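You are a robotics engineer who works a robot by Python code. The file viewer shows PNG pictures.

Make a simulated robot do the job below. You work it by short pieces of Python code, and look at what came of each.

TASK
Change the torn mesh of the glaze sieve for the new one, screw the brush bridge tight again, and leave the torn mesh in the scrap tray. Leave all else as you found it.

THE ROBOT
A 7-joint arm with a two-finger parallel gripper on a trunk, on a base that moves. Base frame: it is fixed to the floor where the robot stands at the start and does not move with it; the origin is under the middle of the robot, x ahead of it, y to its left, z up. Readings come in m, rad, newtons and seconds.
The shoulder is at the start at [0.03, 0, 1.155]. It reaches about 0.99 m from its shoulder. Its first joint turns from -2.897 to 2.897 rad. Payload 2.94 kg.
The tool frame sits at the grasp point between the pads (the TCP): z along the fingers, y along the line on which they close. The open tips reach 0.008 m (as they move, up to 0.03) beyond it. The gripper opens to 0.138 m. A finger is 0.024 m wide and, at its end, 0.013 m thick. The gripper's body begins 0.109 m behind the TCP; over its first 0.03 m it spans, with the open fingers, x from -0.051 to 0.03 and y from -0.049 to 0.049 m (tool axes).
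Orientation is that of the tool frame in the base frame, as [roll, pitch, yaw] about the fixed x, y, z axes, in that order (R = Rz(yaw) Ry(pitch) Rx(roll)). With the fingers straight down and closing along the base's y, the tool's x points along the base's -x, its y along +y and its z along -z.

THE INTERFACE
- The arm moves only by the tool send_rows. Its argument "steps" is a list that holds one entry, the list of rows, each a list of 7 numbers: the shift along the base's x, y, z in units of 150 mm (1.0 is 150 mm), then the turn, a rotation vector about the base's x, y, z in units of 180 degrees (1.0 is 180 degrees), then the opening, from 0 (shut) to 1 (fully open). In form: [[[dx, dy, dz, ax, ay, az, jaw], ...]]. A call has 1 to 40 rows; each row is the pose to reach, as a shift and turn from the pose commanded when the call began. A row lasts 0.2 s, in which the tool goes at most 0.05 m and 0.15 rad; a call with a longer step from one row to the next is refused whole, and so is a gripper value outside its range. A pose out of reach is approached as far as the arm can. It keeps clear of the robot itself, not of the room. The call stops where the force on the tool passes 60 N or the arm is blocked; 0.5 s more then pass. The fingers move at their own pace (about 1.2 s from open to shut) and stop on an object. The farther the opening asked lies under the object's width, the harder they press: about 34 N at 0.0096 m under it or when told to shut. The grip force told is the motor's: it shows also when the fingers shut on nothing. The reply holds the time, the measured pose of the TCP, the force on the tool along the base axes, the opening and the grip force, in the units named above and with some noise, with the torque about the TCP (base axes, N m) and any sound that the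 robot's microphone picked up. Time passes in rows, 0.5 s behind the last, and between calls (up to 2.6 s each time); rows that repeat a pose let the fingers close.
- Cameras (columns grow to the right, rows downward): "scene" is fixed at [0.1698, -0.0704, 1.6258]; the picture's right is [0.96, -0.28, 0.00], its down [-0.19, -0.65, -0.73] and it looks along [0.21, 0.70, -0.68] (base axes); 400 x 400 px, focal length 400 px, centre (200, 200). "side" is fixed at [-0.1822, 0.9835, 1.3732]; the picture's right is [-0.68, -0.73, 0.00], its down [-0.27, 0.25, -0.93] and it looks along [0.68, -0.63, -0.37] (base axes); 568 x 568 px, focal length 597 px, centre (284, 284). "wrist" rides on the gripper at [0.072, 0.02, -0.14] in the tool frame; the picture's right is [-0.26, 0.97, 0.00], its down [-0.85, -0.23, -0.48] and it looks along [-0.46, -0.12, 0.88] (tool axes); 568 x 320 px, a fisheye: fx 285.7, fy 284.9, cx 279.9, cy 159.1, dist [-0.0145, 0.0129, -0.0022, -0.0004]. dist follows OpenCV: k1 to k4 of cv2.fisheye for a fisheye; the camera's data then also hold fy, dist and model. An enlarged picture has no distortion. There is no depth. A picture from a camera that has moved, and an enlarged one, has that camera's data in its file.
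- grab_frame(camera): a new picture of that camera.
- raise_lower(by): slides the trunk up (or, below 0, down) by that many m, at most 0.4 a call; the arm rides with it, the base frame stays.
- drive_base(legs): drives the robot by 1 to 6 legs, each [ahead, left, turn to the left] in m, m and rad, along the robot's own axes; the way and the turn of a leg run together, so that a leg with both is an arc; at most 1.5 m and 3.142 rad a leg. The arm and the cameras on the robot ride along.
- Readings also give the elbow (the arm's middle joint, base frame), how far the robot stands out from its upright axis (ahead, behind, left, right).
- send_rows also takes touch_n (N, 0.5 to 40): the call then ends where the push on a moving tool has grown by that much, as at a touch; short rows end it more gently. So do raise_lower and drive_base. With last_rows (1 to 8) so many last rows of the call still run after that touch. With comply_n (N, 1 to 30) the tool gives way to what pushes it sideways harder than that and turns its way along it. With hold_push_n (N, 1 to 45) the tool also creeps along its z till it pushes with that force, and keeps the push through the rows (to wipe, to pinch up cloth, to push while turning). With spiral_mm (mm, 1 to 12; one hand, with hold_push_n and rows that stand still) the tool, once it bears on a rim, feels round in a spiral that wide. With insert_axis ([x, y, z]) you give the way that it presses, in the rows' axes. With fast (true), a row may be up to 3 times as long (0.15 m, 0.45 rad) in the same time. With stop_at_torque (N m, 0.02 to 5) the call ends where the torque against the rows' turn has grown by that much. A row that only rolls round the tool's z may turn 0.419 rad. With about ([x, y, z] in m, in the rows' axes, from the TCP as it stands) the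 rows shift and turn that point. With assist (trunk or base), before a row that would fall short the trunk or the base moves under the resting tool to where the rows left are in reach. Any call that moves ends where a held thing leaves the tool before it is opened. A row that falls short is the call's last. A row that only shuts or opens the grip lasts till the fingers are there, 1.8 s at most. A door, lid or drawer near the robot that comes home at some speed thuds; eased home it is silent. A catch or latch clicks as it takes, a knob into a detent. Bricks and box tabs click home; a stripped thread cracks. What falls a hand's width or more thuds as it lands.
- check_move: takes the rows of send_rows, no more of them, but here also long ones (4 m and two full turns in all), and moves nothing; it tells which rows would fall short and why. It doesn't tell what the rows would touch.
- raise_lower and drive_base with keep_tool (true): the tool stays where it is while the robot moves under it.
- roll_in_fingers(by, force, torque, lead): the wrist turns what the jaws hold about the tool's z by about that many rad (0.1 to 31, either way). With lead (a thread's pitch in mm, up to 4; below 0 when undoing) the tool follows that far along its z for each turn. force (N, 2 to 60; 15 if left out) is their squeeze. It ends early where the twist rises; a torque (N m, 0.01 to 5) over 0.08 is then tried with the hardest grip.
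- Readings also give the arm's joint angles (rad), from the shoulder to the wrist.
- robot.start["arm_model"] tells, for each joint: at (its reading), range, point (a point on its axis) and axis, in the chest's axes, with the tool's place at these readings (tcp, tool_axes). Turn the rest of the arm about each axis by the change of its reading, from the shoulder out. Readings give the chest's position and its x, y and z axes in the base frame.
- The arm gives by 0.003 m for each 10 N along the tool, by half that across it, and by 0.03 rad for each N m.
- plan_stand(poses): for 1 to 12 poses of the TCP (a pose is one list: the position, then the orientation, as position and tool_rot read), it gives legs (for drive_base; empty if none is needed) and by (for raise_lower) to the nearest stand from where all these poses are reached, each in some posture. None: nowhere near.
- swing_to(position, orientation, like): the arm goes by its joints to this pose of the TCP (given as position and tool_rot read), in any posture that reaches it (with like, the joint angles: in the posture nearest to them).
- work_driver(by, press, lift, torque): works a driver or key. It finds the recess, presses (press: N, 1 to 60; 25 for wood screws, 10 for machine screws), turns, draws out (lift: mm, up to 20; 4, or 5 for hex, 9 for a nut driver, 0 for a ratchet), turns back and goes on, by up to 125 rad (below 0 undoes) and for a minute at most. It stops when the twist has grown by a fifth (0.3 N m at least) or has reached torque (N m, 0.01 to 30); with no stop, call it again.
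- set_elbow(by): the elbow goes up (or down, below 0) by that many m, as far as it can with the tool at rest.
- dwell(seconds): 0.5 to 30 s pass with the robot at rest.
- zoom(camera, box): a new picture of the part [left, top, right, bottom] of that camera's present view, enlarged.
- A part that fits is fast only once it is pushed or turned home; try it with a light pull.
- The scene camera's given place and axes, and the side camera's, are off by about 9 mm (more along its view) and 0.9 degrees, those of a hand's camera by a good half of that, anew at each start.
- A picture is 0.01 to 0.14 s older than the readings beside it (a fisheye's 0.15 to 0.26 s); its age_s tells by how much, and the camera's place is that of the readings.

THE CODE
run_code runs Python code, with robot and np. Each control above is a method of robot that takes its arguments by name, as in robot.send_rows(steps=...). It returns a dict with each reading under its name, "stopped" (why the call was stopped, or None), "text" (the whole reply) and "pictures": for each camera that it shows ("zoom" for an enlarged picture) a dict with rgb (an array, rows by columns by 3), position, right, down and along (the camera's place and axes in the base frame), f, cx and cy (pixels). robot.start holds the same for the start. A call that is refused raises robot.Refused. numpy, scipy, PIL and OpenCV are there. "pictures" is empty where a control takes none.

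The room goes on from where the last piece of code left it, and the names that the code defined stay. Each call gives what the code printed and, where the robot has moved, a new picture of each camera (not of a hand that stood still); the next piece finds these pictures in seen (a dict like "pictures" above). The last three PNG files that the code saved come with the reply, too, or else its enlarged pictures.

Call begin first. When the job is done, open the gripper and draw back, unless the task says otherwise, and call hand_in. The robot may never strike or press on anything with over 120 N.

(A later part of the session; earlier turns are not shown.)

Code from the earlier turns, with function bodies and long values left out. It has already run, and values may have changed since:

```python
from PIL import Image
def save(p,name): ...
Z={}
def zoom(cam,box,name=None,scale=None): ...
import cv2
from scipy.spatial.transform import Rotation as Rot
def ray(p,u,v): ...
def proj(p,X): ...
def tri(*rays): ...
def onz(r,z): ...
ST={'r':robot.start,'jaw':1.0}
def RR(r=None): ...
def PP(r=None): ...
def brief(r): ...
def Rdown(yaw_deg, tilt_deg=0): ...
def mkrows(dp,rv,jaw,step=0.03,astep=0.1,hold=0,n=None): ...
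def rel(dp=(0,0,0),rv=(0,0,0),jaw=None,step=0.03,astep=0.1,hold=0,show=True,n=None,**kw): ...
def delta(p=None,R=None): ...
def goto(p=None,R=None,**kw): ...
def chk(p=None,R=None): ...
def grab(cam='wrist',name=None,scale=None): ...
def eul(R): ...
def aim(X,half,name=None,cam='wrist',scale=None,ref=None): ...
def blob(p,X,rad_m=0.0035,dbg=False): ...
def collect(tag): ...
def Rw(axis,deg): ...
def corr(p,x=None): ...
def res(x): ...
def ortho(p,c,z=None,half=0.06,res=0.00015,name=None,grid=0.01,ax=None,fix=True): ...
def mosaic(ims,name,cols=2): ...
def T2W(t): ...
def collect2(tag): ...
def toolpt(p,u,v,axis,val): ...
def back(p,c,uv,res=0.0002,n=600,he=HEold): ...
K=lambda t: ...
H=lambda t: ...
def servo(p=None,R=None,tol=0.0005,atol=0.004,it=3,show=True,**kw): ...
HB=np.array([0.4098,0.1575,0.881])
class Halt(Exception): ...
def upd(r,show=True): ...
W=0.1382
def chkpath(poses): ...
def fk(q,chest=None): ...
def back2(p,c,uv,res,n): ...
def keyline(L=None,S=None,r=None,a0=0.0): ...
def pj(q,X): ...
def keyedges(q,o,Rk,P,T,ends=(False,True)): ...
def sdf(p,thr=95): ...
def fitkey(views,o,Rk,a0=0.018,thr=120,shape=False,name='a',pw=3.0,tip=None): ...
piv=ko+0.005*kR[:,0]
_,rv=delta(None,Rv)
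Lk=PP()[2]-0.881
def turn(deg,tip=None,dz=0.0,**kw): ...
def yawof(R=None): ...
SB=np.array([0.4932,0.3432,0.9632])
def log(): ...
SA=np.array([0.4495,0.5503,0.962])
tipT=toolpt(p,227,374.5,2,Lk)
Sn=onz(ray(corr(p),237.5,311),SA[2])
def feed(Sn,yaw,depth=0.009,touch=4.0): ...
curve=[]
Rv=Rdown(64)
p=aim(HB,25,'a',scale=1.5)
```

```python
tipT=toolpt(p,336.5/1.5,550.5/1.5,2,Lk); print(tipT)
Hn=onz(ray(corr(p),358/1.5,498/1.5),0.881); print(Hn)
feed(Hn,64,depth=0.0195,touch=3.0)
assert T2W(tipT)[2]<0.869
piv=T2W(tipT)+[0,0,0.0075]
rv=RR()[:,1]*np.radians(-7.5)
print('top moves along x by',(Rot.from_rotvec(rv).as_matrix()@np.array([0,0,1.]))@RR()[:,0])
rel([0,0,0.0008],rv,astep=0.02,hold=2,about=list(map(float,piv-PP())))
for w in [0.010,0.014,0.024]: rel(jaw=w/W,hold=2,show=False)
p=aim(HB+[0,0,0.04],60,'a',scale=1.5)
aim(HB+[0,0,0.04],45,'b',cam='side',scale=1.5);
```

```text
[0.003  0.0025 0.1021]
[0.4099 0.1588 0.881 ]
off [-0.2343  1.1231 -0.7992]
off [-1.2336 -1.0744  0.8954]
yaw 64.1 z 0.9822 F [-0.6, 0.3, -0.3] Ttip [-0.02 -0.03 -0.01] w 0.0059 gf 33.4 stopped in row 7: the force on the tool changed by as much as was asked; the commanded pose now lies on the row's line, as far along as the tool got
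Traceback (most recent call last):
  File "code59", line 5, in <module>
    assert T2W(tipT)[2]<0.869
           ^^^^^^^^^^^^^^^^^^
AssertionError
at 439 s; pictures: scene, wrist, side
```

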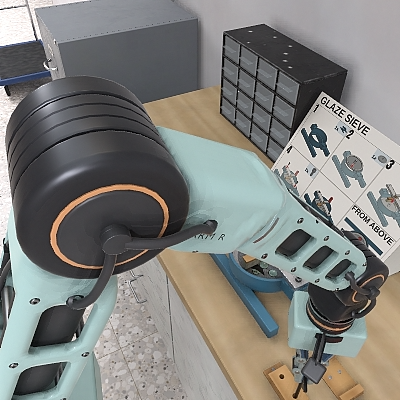

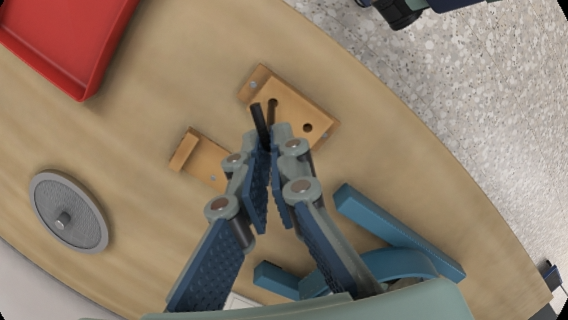

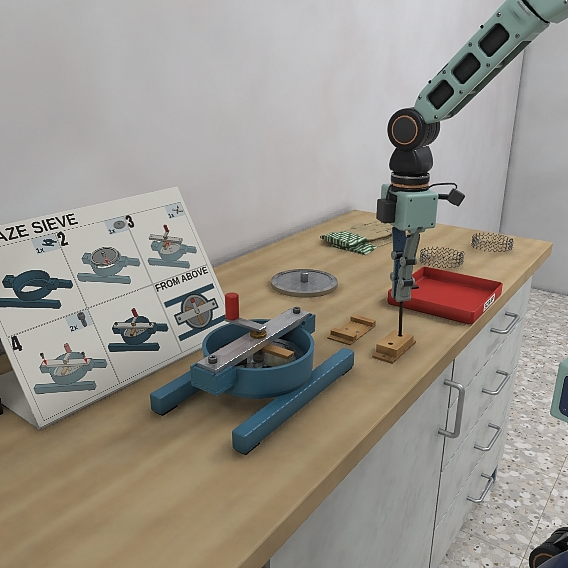

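```python
def nudge_in(Hn,want,depth,touch=3.0,tries=4):
    for k in range(tries):
        d=Hn-T2W(tipT)
        if d[2]>want: return True
        rel([d[0]*0.8,d[1]*0.8,0.0012],hold=1,show=False)
        rel([0,0,-depth],step=max(0.0005,depth/38),touch_n=touch,show=False); print('off',(Hn-T2W(tipT))*1000)
    return (Hn-T2W(tipT))[2]>want
assert nudge_in(Hn,0.012,0.0195)
def lean_release():
    piv=T2W(tipT)+[0,0,0.0075]
    rv=RR()[:,1]*np.radians(-7.5)
    assert (Rot.from_rotvec(rv).as_matrix()@np.array([0,0,1.]))@RR()[:,0]>0
    rel([0,0,0.0008],rv,astep=0.02,hold=2,about=list(map(float,piv-PP())))
    for w in [0.010,0.014,0.024]: rel(jaw=w/W,hold=2,show=False)
lean_release()
KEYREL=(PP(),RR())
p=aim(HB+[0,0,0.04],60,'a',scale=1.5)
aim(HB+[0,0,0.04],45,'b',cam='side',scale=1.5);
```

```text
off [-0.9343  2.2231  1.2008]
off [ 1.1657 -0.4769 16.3008]
t 451.7 pos [0.4067 0.1496 0.9668] rot [-3.136  0.131 -2.026] F [0.3, 0.3, -0.5] T [0.01, 0.0, -0.04] w 0.0059 gf 33.6 stop None
   q [0.216, 0.295, 0.239, 2.182, 0.077, 0.613, -1.169] elbow [0.144, 0.0997, 1.4875]
at 454 s; pictures: scene, wrist, side, a.png, b.png
```

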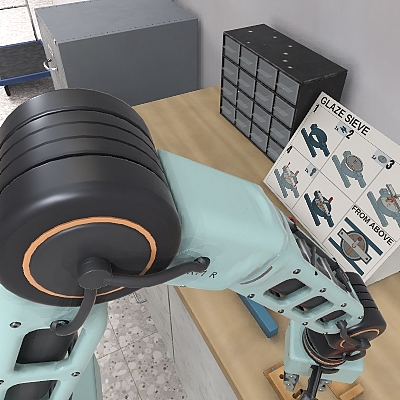

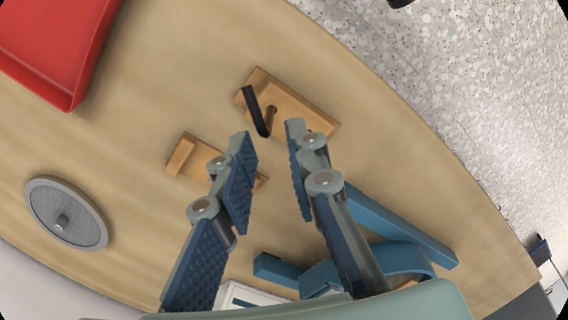

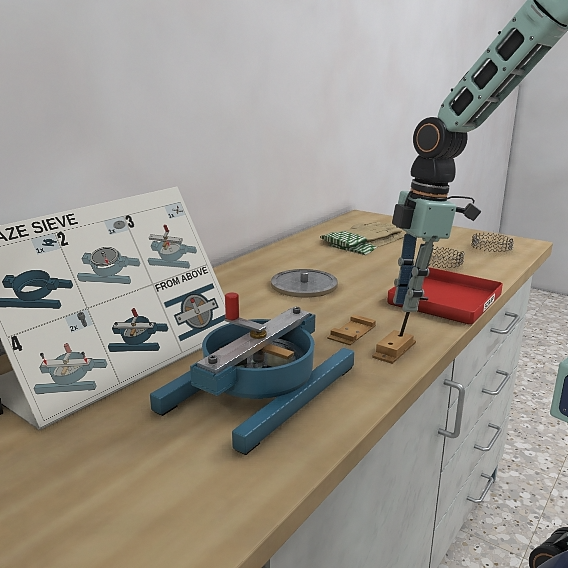

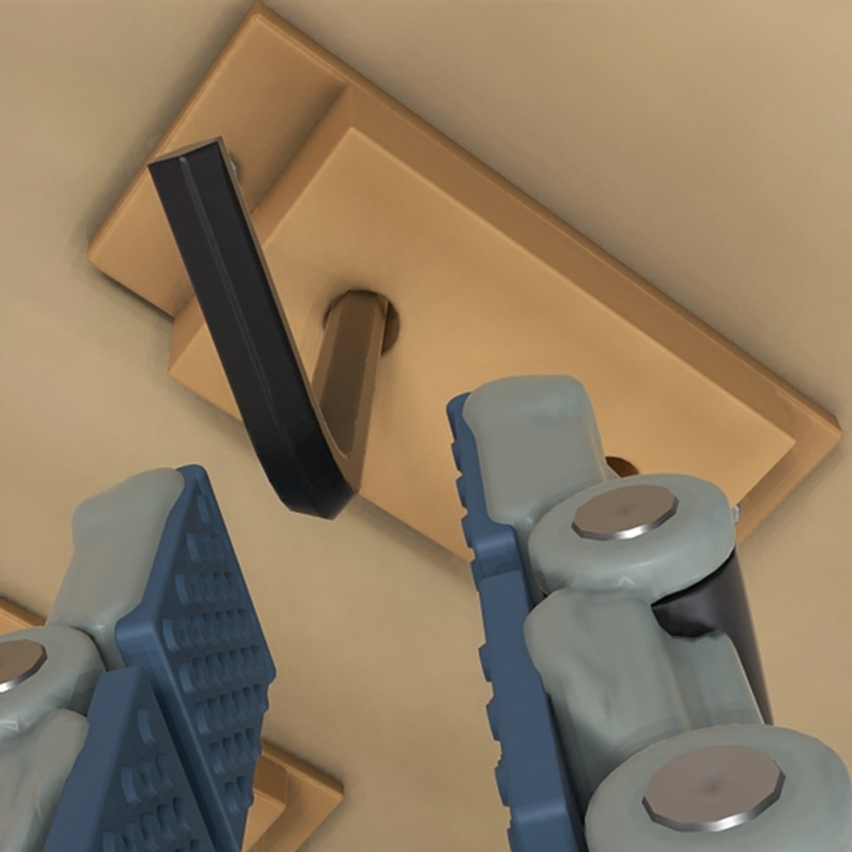

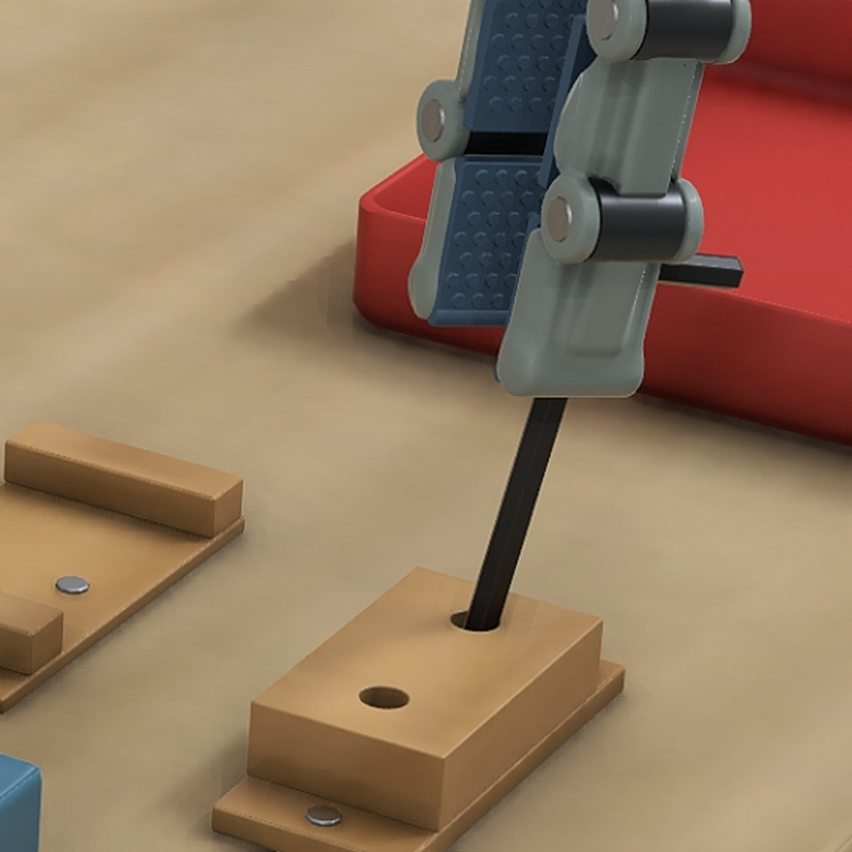

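```python
rel(-0.05*RR()[:,2],step=0.01,show=False)
goto([0.45,0.25,1.05],Rdown(30),show=False)
Rv=Rdown(12)
goto(SB+[0,0,0.05],Rv,jaw=0.021/W,hold=1,show=False)
goto(SB+[0,0,0.036],Rv,hold=3)
p=aim(SB,45,'a',scale=1.5)
print(proj(corr(p),SB)*1.5)
aim(SB+[0,0,0.01],25,'b',cam='side',scale=1.5);
```

```text
t 460.0 pos [0.4938 0.343  0.998 ] rot [-3.14   0.004 -2.929] F [0.2, 0.7, -0.7] T [0.0, 0.03, 0.03] w 0.0208 gf 0.0 stop None
   q [-0.326, 0.572, 0.152, 1.597, -0.099, 0.976, 0.295] elbow [0.2209, 0.1942, 1.4346]
[349.1419 478.697 ]
at 460 s; pictures: scene, wrist, side, a.png, b.png
```

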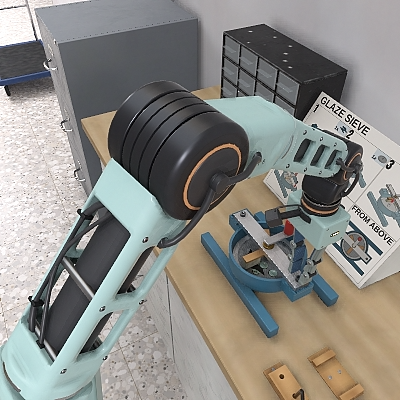

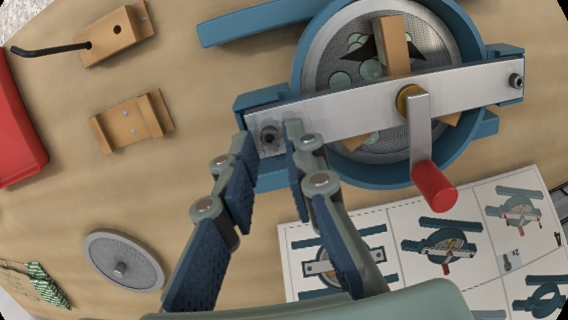

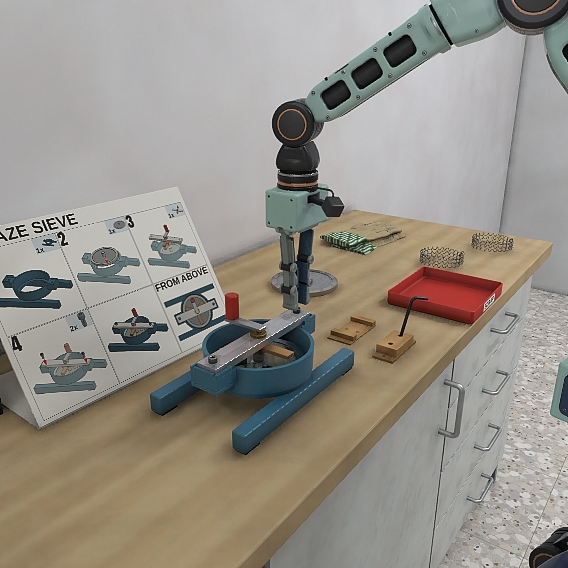

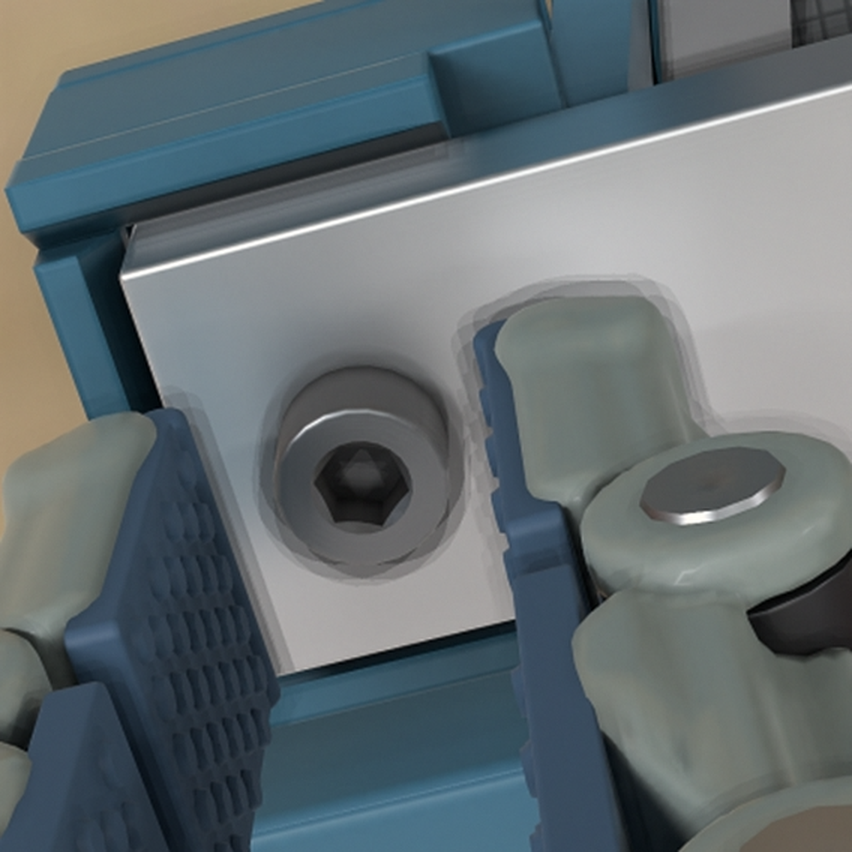

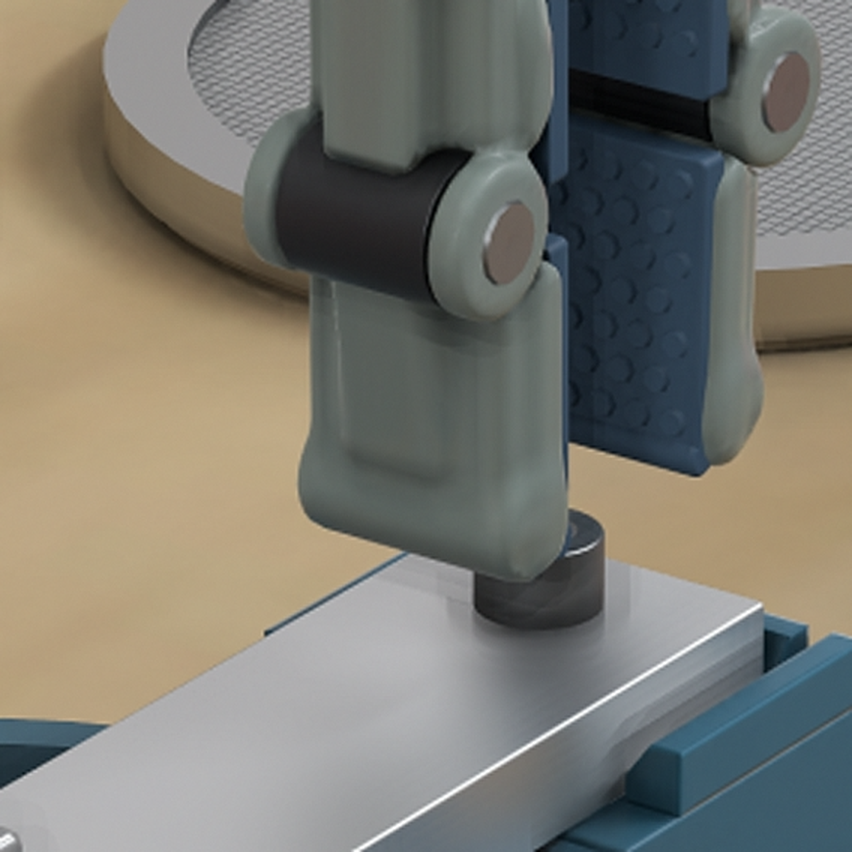

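```python
def seat_fingers(p,uv,ztop,back=0.0012,depth=0.016):
    Sx=onz(ray(corr(p),*uv),ztop); t=RR().T@(Sx-PP()); print('head in tool',t*1000,Sx)
    d=RR()@np.array([t[0]-0.0002,t[1]-0.001,0]); d[2]=0
    tgt=PP()+d
    rel(d+[0,0,-0.003],step=0.001,hold=1,show=False)
    e=tgt-PP(); rel([e[0]*0.6,e[1]*0.6,-depth],step=0.0007,touch_n=2.5,show=False)
    zt=PP()[2]; print('touch z',zt,ST['r']['stopped'] is not None)
    e=tgt-PP(); rel([e[0]*0.6,e[1]*0.6,back],hold=2,show=False); print('err',(tgt-PP())[:2]*1000,PP()[2]-zt)
    return tgt
tB=seat_fingers(p,(363/1.5,488/1.5),0.9636)
r=robot.roll_in_fingers(by=-12.56,force=12,lead=-1.25); ST['r']=r; print(r['text'])
p=aim(SB,45,'a',scale=1.5)
aim(SB+[0,0,0.01],25,'b',cam='side',scale=1.5);
```

```text
head in tool [-0.1557  1.2261 34.399 ] [0.4938 0.3442 0.9636]
touch z 0.9866 True
err [0.5999 0.3961] 0.0011999999999999789
time: 510.6
position: [0.4936, 0.3416, 0.9898]
tool_rot: [3.14, 0.001, 0.205]
force: [0.4, 0.0, -0.2]
mean force: [0.07, 0.5, 0.19]
ft_torque: [-0.01, 0.0, -0.02]
width: 0.0188
grip_force: 0.1
joint angles: [0.106, 0.724, 0.792, 1.6, -0.569, 1.065, -2.503]
elbow: [0.2679, 0.1171, 1.41]
trunk travel left (down, up): [-0.374, 0.08]
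robot x, y, heading: [-0.0164, 0.1249, 0.001]
stands out: [0.612, 0.283, 0.283, 0.283]
chest position: [-0.0199, 0.1195, 1.154]
chest axes: [[1.0, -0.0019, 0.0], [0.0019, 1.0, 0.0], [0.0, 0.0, 1.0]]
fingers rolled: -12.566
strokes: 5
at 511 s; pictures: scene, wrist, side, a.png, b.png
```

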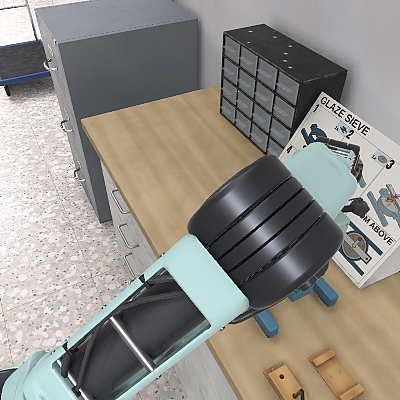

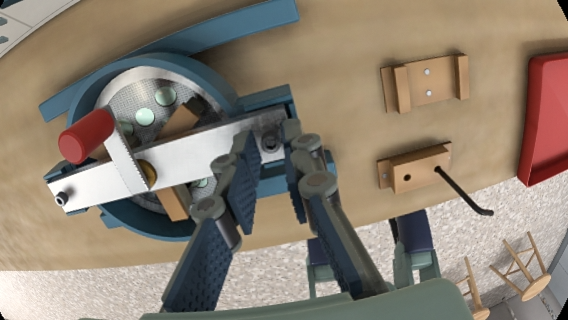

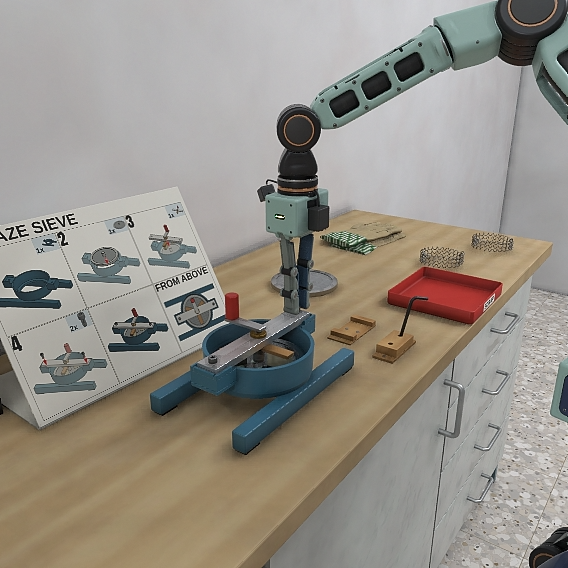

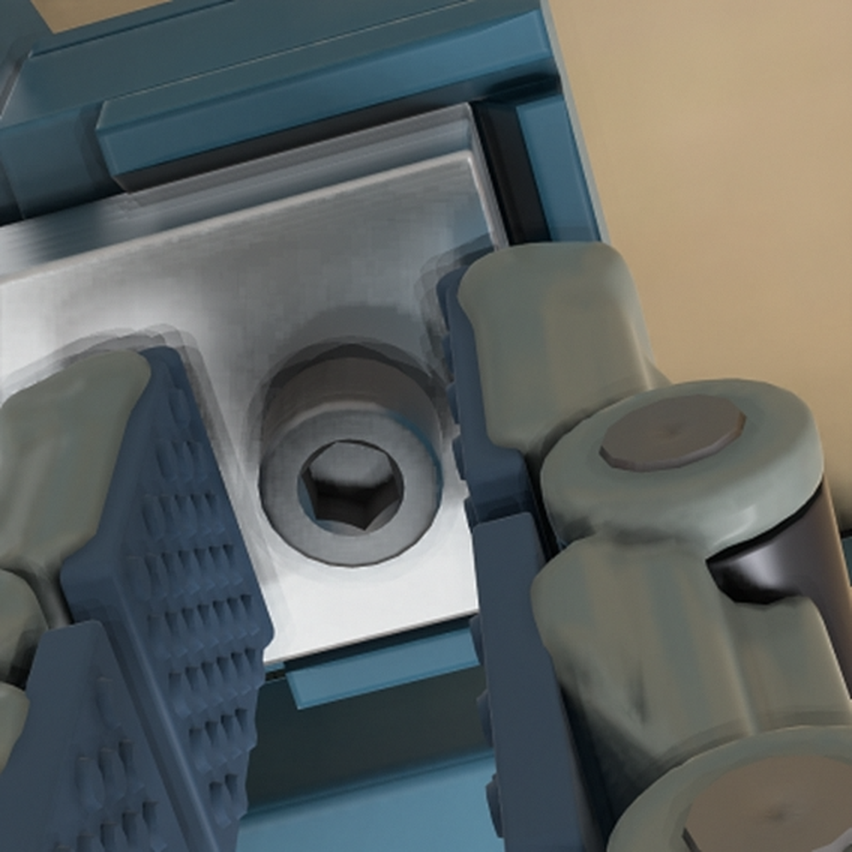

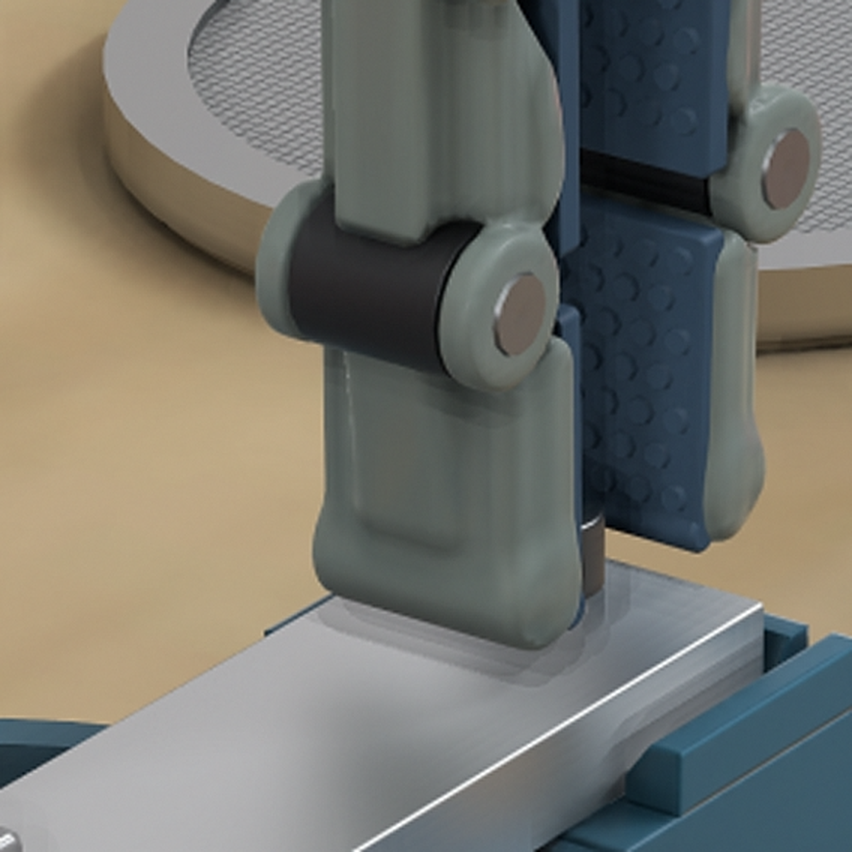

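```python
def short(r): print([l for l in r['text'].split('\n') if not l.startswith(('chest','stands','robot x','trunk','elbow'))])
r=robot.roll_in_fingers(by=-31,force=12,lead=-1.25); ST['r']=r; short(r)
p=aim(SB,45,'a',scale=1.2)
aim(SB+[0,0,0.01],25,'b',cam='side',scale=1.2);
```

```text
['time: 571.0', 'position: [0.4931, 0.3441, 0.9973]', 'tool_rot: [3.133, -0.001, 0.74]', 'force: [-0.1, -0.7, 0.4]', 'ft_torque: [0.0, -0.02, 0.0]', 'width: 0.0114', 'grip_force: 33.7', 'joint angles: [0.185, 0.77, 0.935, 1.599, -0.679, 1.124, -2.96]', 'fingers rolled: -16.232', 'strokes: 6', 'stopped: it has come off its thread and is still held']
at 571 s; pictures: scene, wrist, side, a.png, b.png
```

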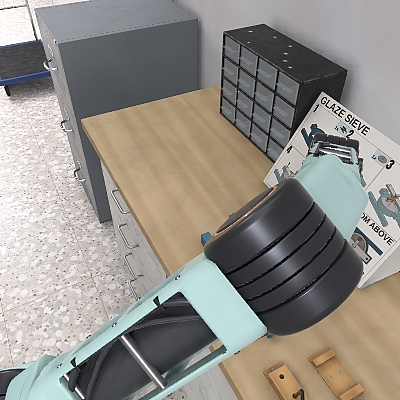

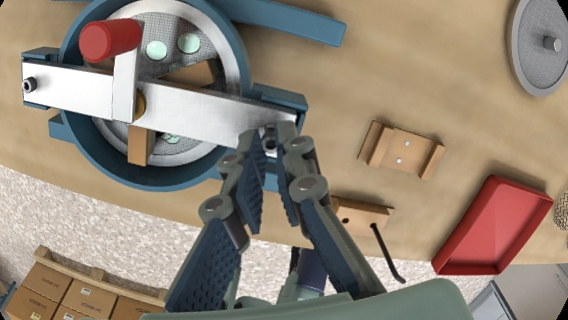

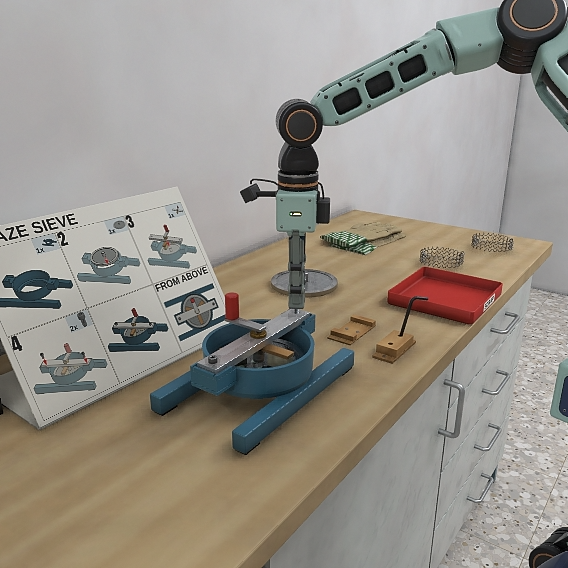

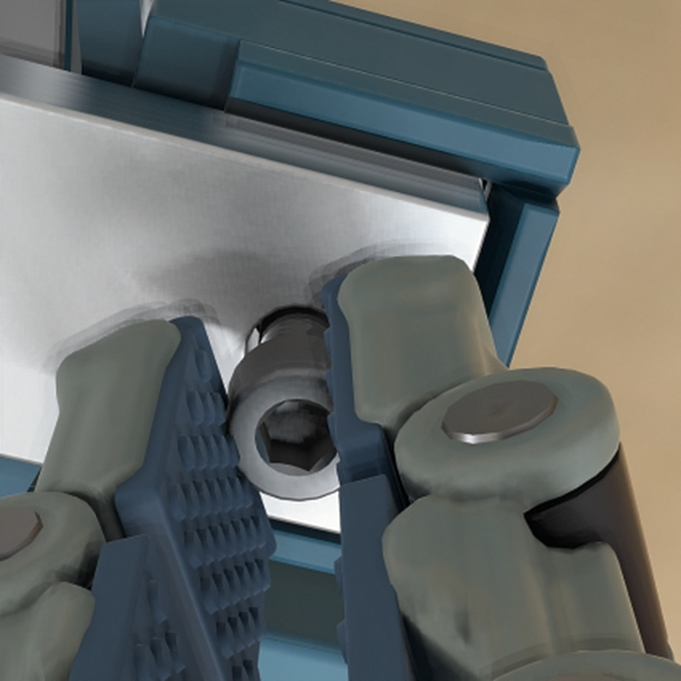

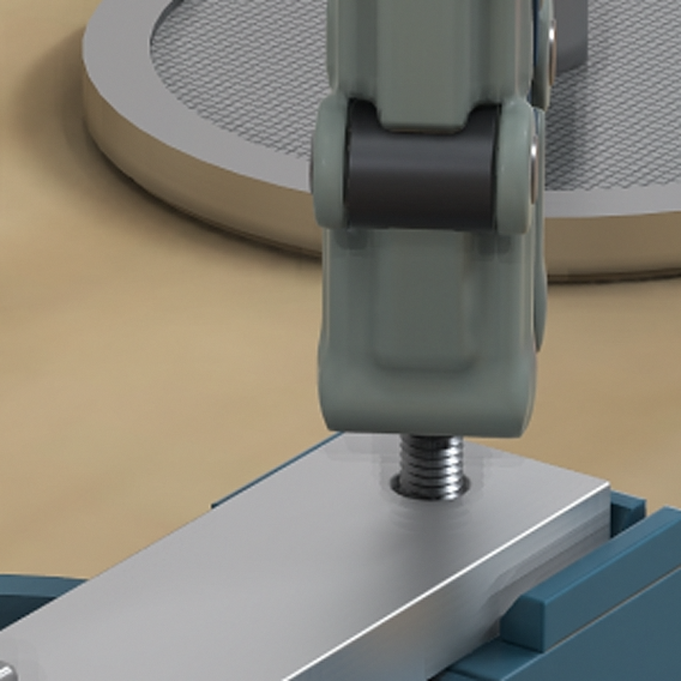

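```python
ST['jaw']=0.0
z0=PP()[2]
rel([0,0,-0.006],step=0.0005,touch_n=2.0); print(z0-PP()[2])
rel(jaw=0.021/W,hold=3,show=False)
rel([0,0,0.02],step=0.005,show=False,hold=1)
aim(SB+[0,0,0.01],25,'b',cam='side',scale=1.2)
rel([0,0,0.06],show=False)
goto([0.47,0.42,1.08],Rdown(110),show=False,astep=0.14)
Rv=Rdown(12)
goto(SA+[0,0,0.10],Rv,show=False,astep=0.14)
goto(SA+[0,0,0.05],Rv,hold=1,show=False)
goto(SA+[0,0,0.037],Rv,hold=3)
p=aim(SA,45,'a',scale=1.5)
print(proj(corr(p),SA)*1.5)
```

```text
t 574.1 pos [0.494  0.3422 0.9918] rot [ 3.133 -0.001  0.74 ] F [0.0, -1.2, -0.1] T [0.0, 0.04, -0.01] w 0.0114 gf 33.5 stop stopped in row 12: the force on the tool changed by as much as was asked; the commanded pose now lies on the row's line, as far along as the tool got
   q [0.182, 0.775, 0.93, 1.604, -0.684, 1.115, -2.957] elbow [0.2799, 0.0961, 1.3925]
0.005499999999999949
t 585.3 pos [0.4482 0.5506 0.9996] rot [ 3.136  0.001 -2.936] F [0.1, 0.0, 0.1] T [-0.02, 0.02, 0.01] w 0.0208 gf 0.1 stop None
   q [-0.644, 0.799, 0.237, 1.203, -0.182, 1.155, 0.674] elbow [0.2335, 0.2961, 1.3823]
[349.667  484.5783]
at 585 s; pictures: scene, wrist, side, b.png, a.png
```

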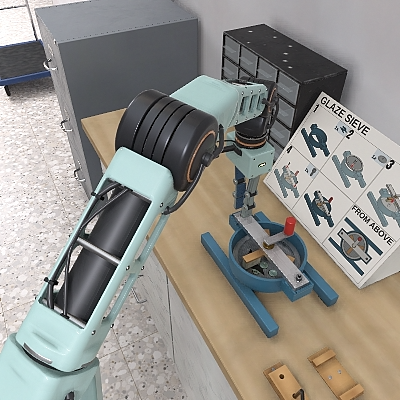

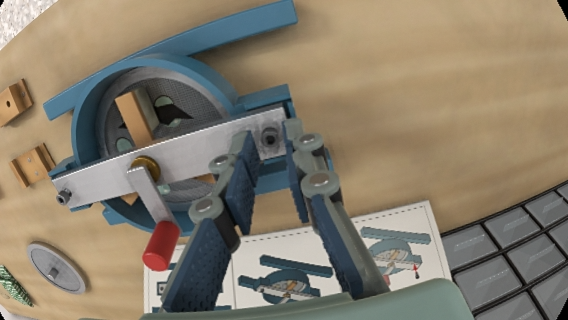

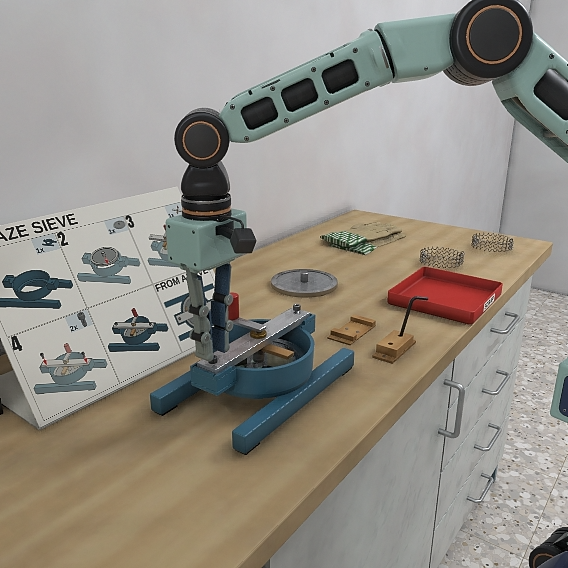

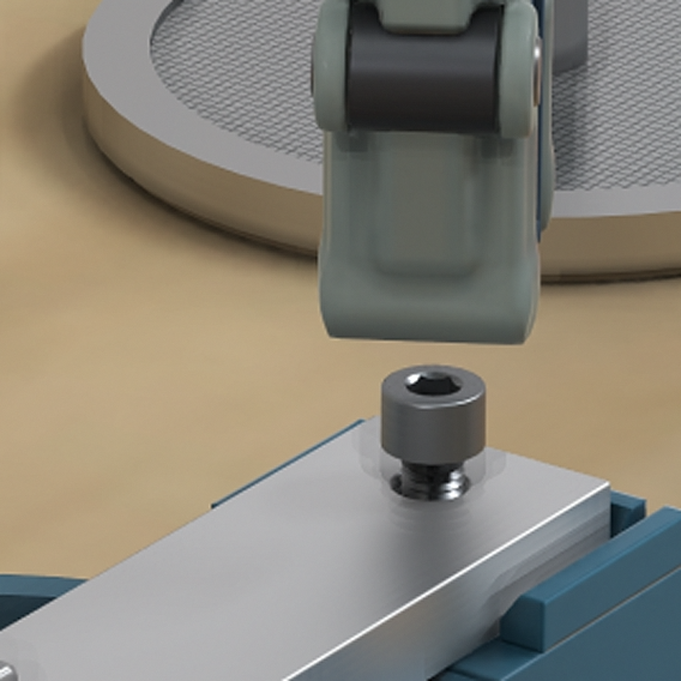

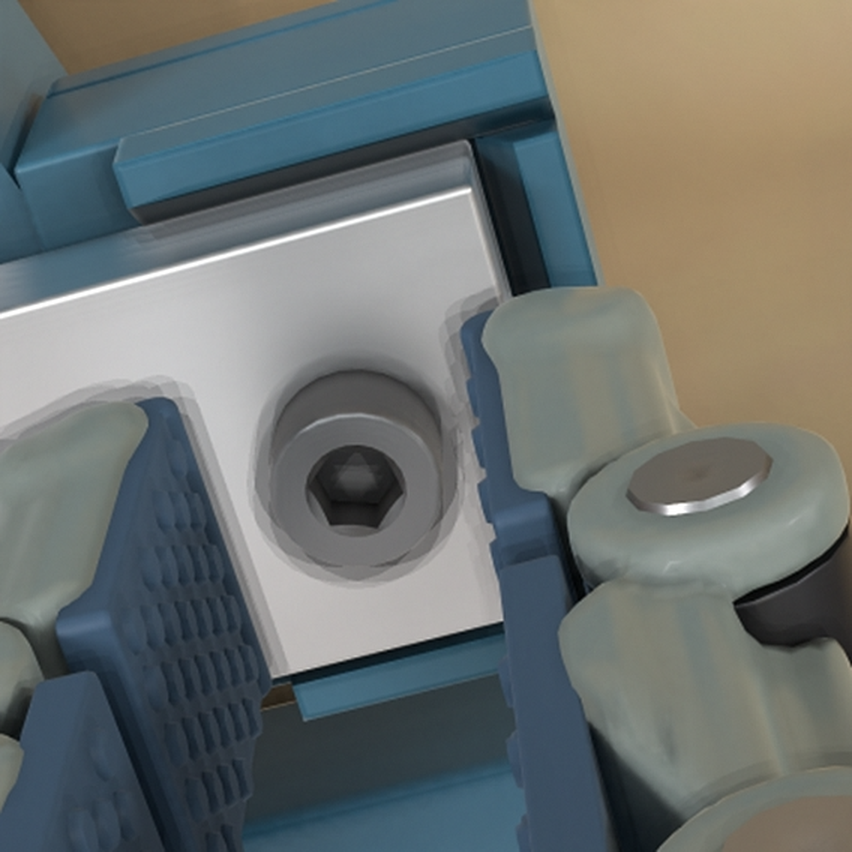

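```python
tA=seat_fingers(p,(356/1.5,490/1.5),0.9633)
r=robot.roll_in_fingers(by=-31,force=12,lead=-1.25); ST['r']=r; short(r)
p=aim(SA,45,'a',scale=1.2)
aim(SA+[0,0,0.01],25,'b',cam='side',scale=1.2);
```

```text
head in tool [-1.1753 -0.2406 36.3004] [0.4494 0.5508 0.9633]
touch z 0.9848 True
err [-1.3004  0.0663] 0.0028000000000000247
['time: 659.4', 'position: [0.4496, 0.5499, 0.9925]', 'tool_rot: [-3.139, 0.005, 0.746]', 'force: [0.8, -0.6, 0.2]', 'mean force: [0.07, 0.04, -0.07]', 'ft_torque: [-0.03, 0.01, 0.01]', 'width: 0.0186', 'grip_force: 0.1', 'joint angles: [-0.363, 0.939, 0.791, 1.194, -0.642, 1.258, -2.759]', 'fingers rolled: -19.373', 'strokes: 7']
at 659 s; pictures: scene, wrist, side, a.png, b.png
```

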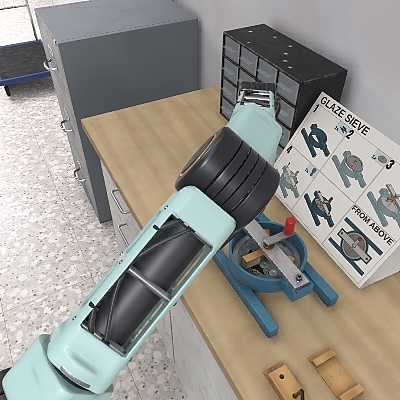

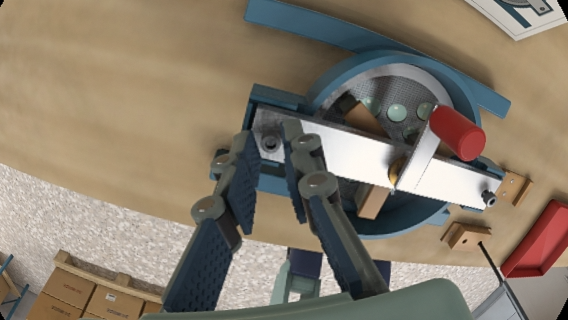

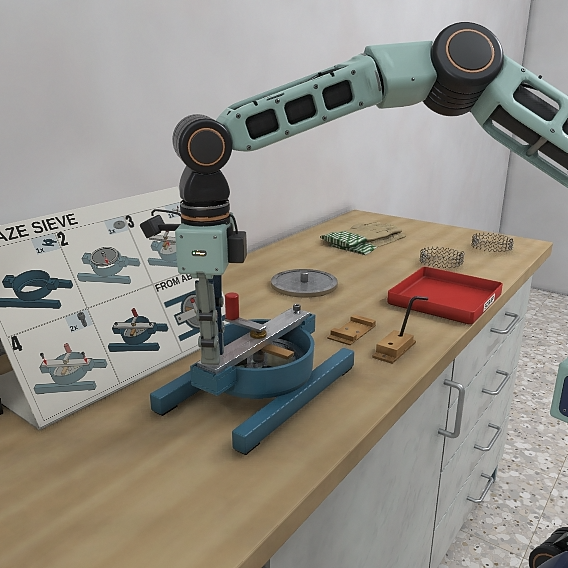

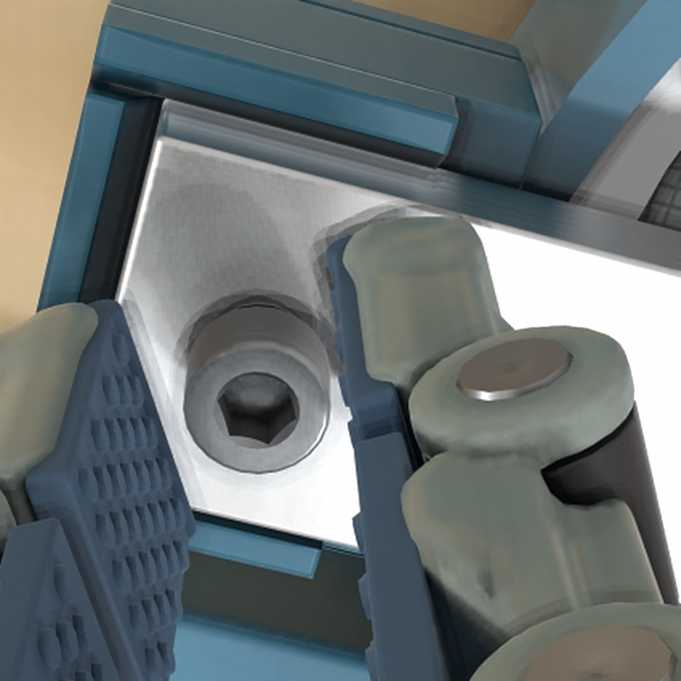

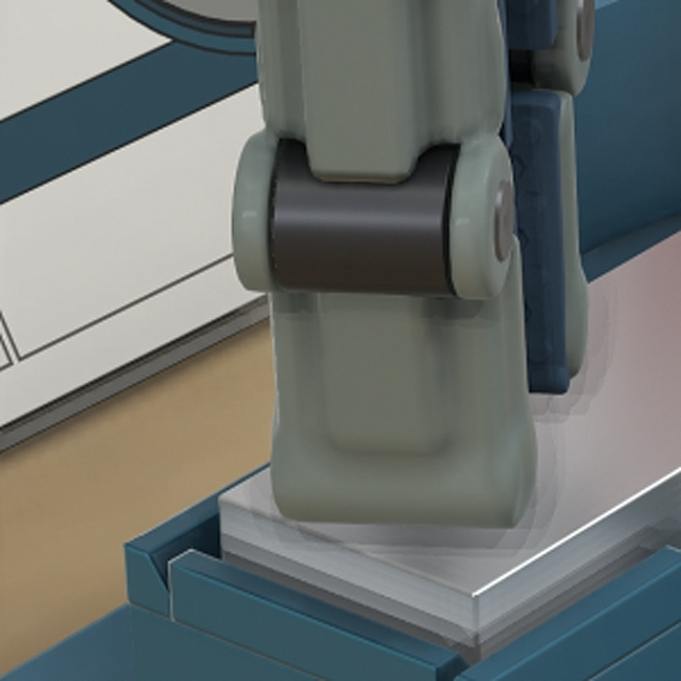

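```python
ST['jaw']=0.0186/W
rel([0,0,-0.002],hold=2,show=False)
r=robot.roll_in_fingers(by=-20,force=12,lead=-1.25); ST['r']=r; short(r)
p=aim(SA,45,'a',scale=1.2)
aim(SA+[0,0,0.01],25,'b',cam='side',scale=1.2);
```

```text
['time: 698.7', 'position: [0.4497, 0.5503, 0.998]', 'tool_rot: [3.138, 0.012, 0.744]', 'force: [0.0, 0.0, -0.3]', 'ft_torque: [-0.01, 0.02, 0.01]', 'width: 0.0116', 'grip_force: 33.6', 'joint angles: [-0.38, 0.929, 0.766, 1.178, -0.62, 1.276, -2.77]', 'fingers rolled: -9.425', 'strokes: 4', 'stopped: it has come off its thread and is still held']
at 699 s; pictures: scene, wrist, side, a.png, b.png
```

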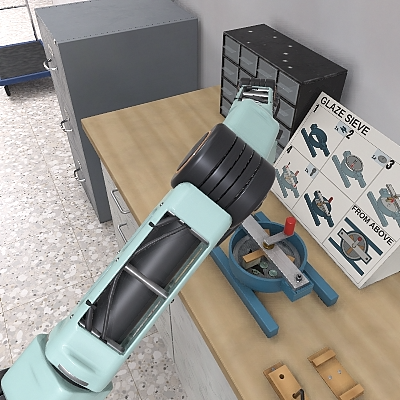

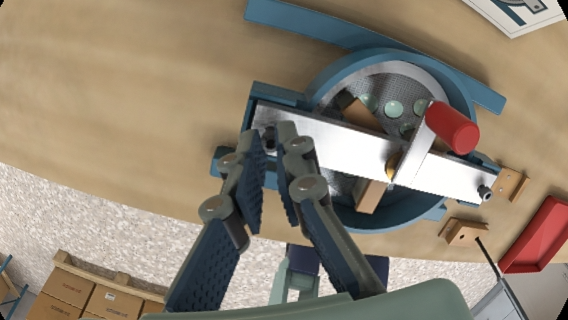

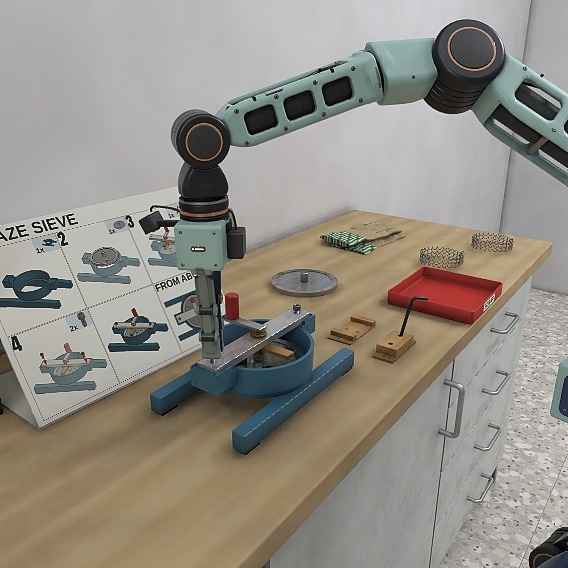

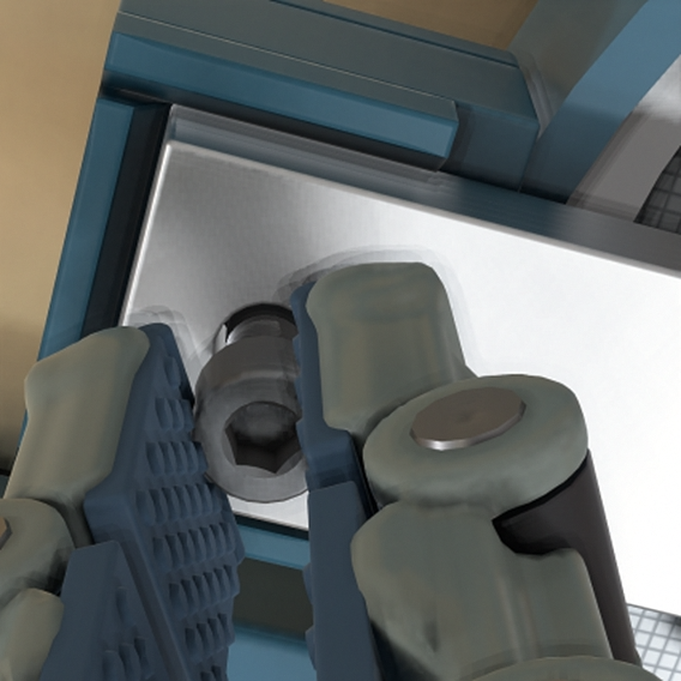

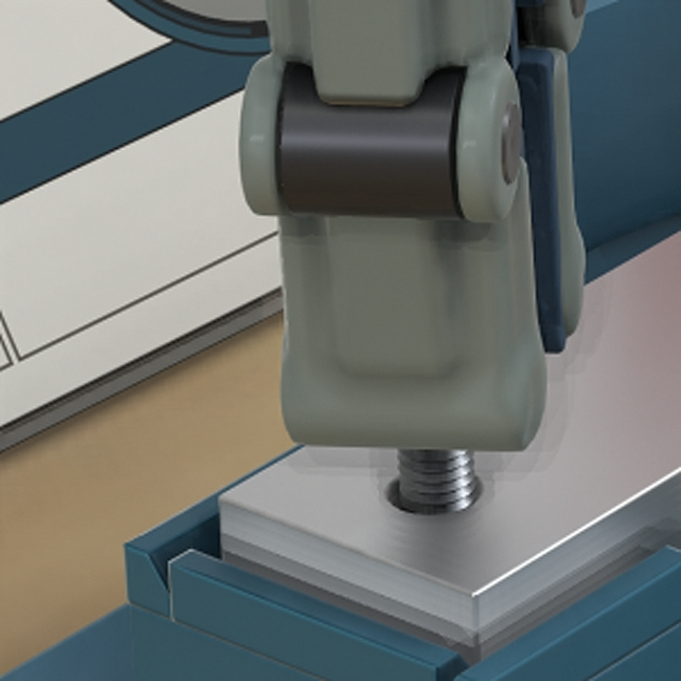

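```python
ST['jaw']=0.0
z0=PP()[2]
rel([0,0,-0.0065],step=0.0005,touch_n=2.0,show=False); print(z0-PP()[2])
rel(jaw=0.021/W,hold=3,show=False)
rel([0,0,0.02],step=0.005,show=False,hold=1)
aim(SA+[0,0,0.01],25,'b',cam='side',scale=1.2)
rel([0,0,0.08],show=False)
goto([0.44,0.55,1.12],Rdown(101.8),jaw=1.0,show=False,astep=0.14,hold=2)
goto([0.42,0.60,1.15],Rdown(11.8),astep=0.14,hold=3)
Z['mapL']=grab('wrist')
def ortho_any(p,c,half,res,name=None,grid=0.05):
    q=corr(p); n=int(2*half/res); a=(np.arange(n)-n/2)*res
    X=np.array(c,float)[None,None]+a[None,:,None]*np.array([0,-1.,0])+a[:,None,None]*np.array([-1.,0,0])
    d=X-q['position']; cx_,cy_,cz_=d@q['right'],d@q['down'],d@q['along']
    r=np.hypot(cx_,cy_); th=np.arctan2(r,cz_); k=q['dist']; thd=th*(1+k[0]*th**2+k[1]*th**4+k[2]*th**6+k[3]*th**8)
    im=cv2.remap(q['rgb'],(q['cx']+q['f']*thd*cx_/r).astype(np.float32),(q['cy']+q['fy']*thd*cy_/r).astype(np.float32),cv2.INTER_CUBIC)
    for v in np.arange(-1,1.5,0.1):
        u=int(n/2-(v-c[1])/res); w=int(n/2-(v-c[0])/res)
        if 0<u<n: cv2.line(im,(u,0),(u,n),(0,200,0),1); cv2.putText(im,'y%.1f'%v,(u+2,12),0,0.45,(255,0,0),1)
        if 0<w<n: cv2.line(im,(0,w),(n,w),(0,200,0),1); cv2.putText(im,'x%.1f'%v,(2,w-2),0,0.45,(255,0,0),1)
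    if name: Image.fromarray(im).save(name+'.png')
    return im
ortho_any(Z['mapL'],[0.45,0.68,0.858],0.36,0.0008,'a');
```

```text
0.0040999999999999925
t 711.5 pos [0.419  0.5999 1.1509] rot [-3.14   0.    -2.936] F [0.5, -0.9, 1.1] T [0.0, 0.04, -0.03] w 0.1382 gf 0.1 stop None
   q [-0.819, 0.801, 0.12, 0.749, -0.086, 1.595, 0.693] elbow [0.1995, 0.327, 1.3786]
at 712 s; pictures: scene, wrist, side, b.png, a.png
```

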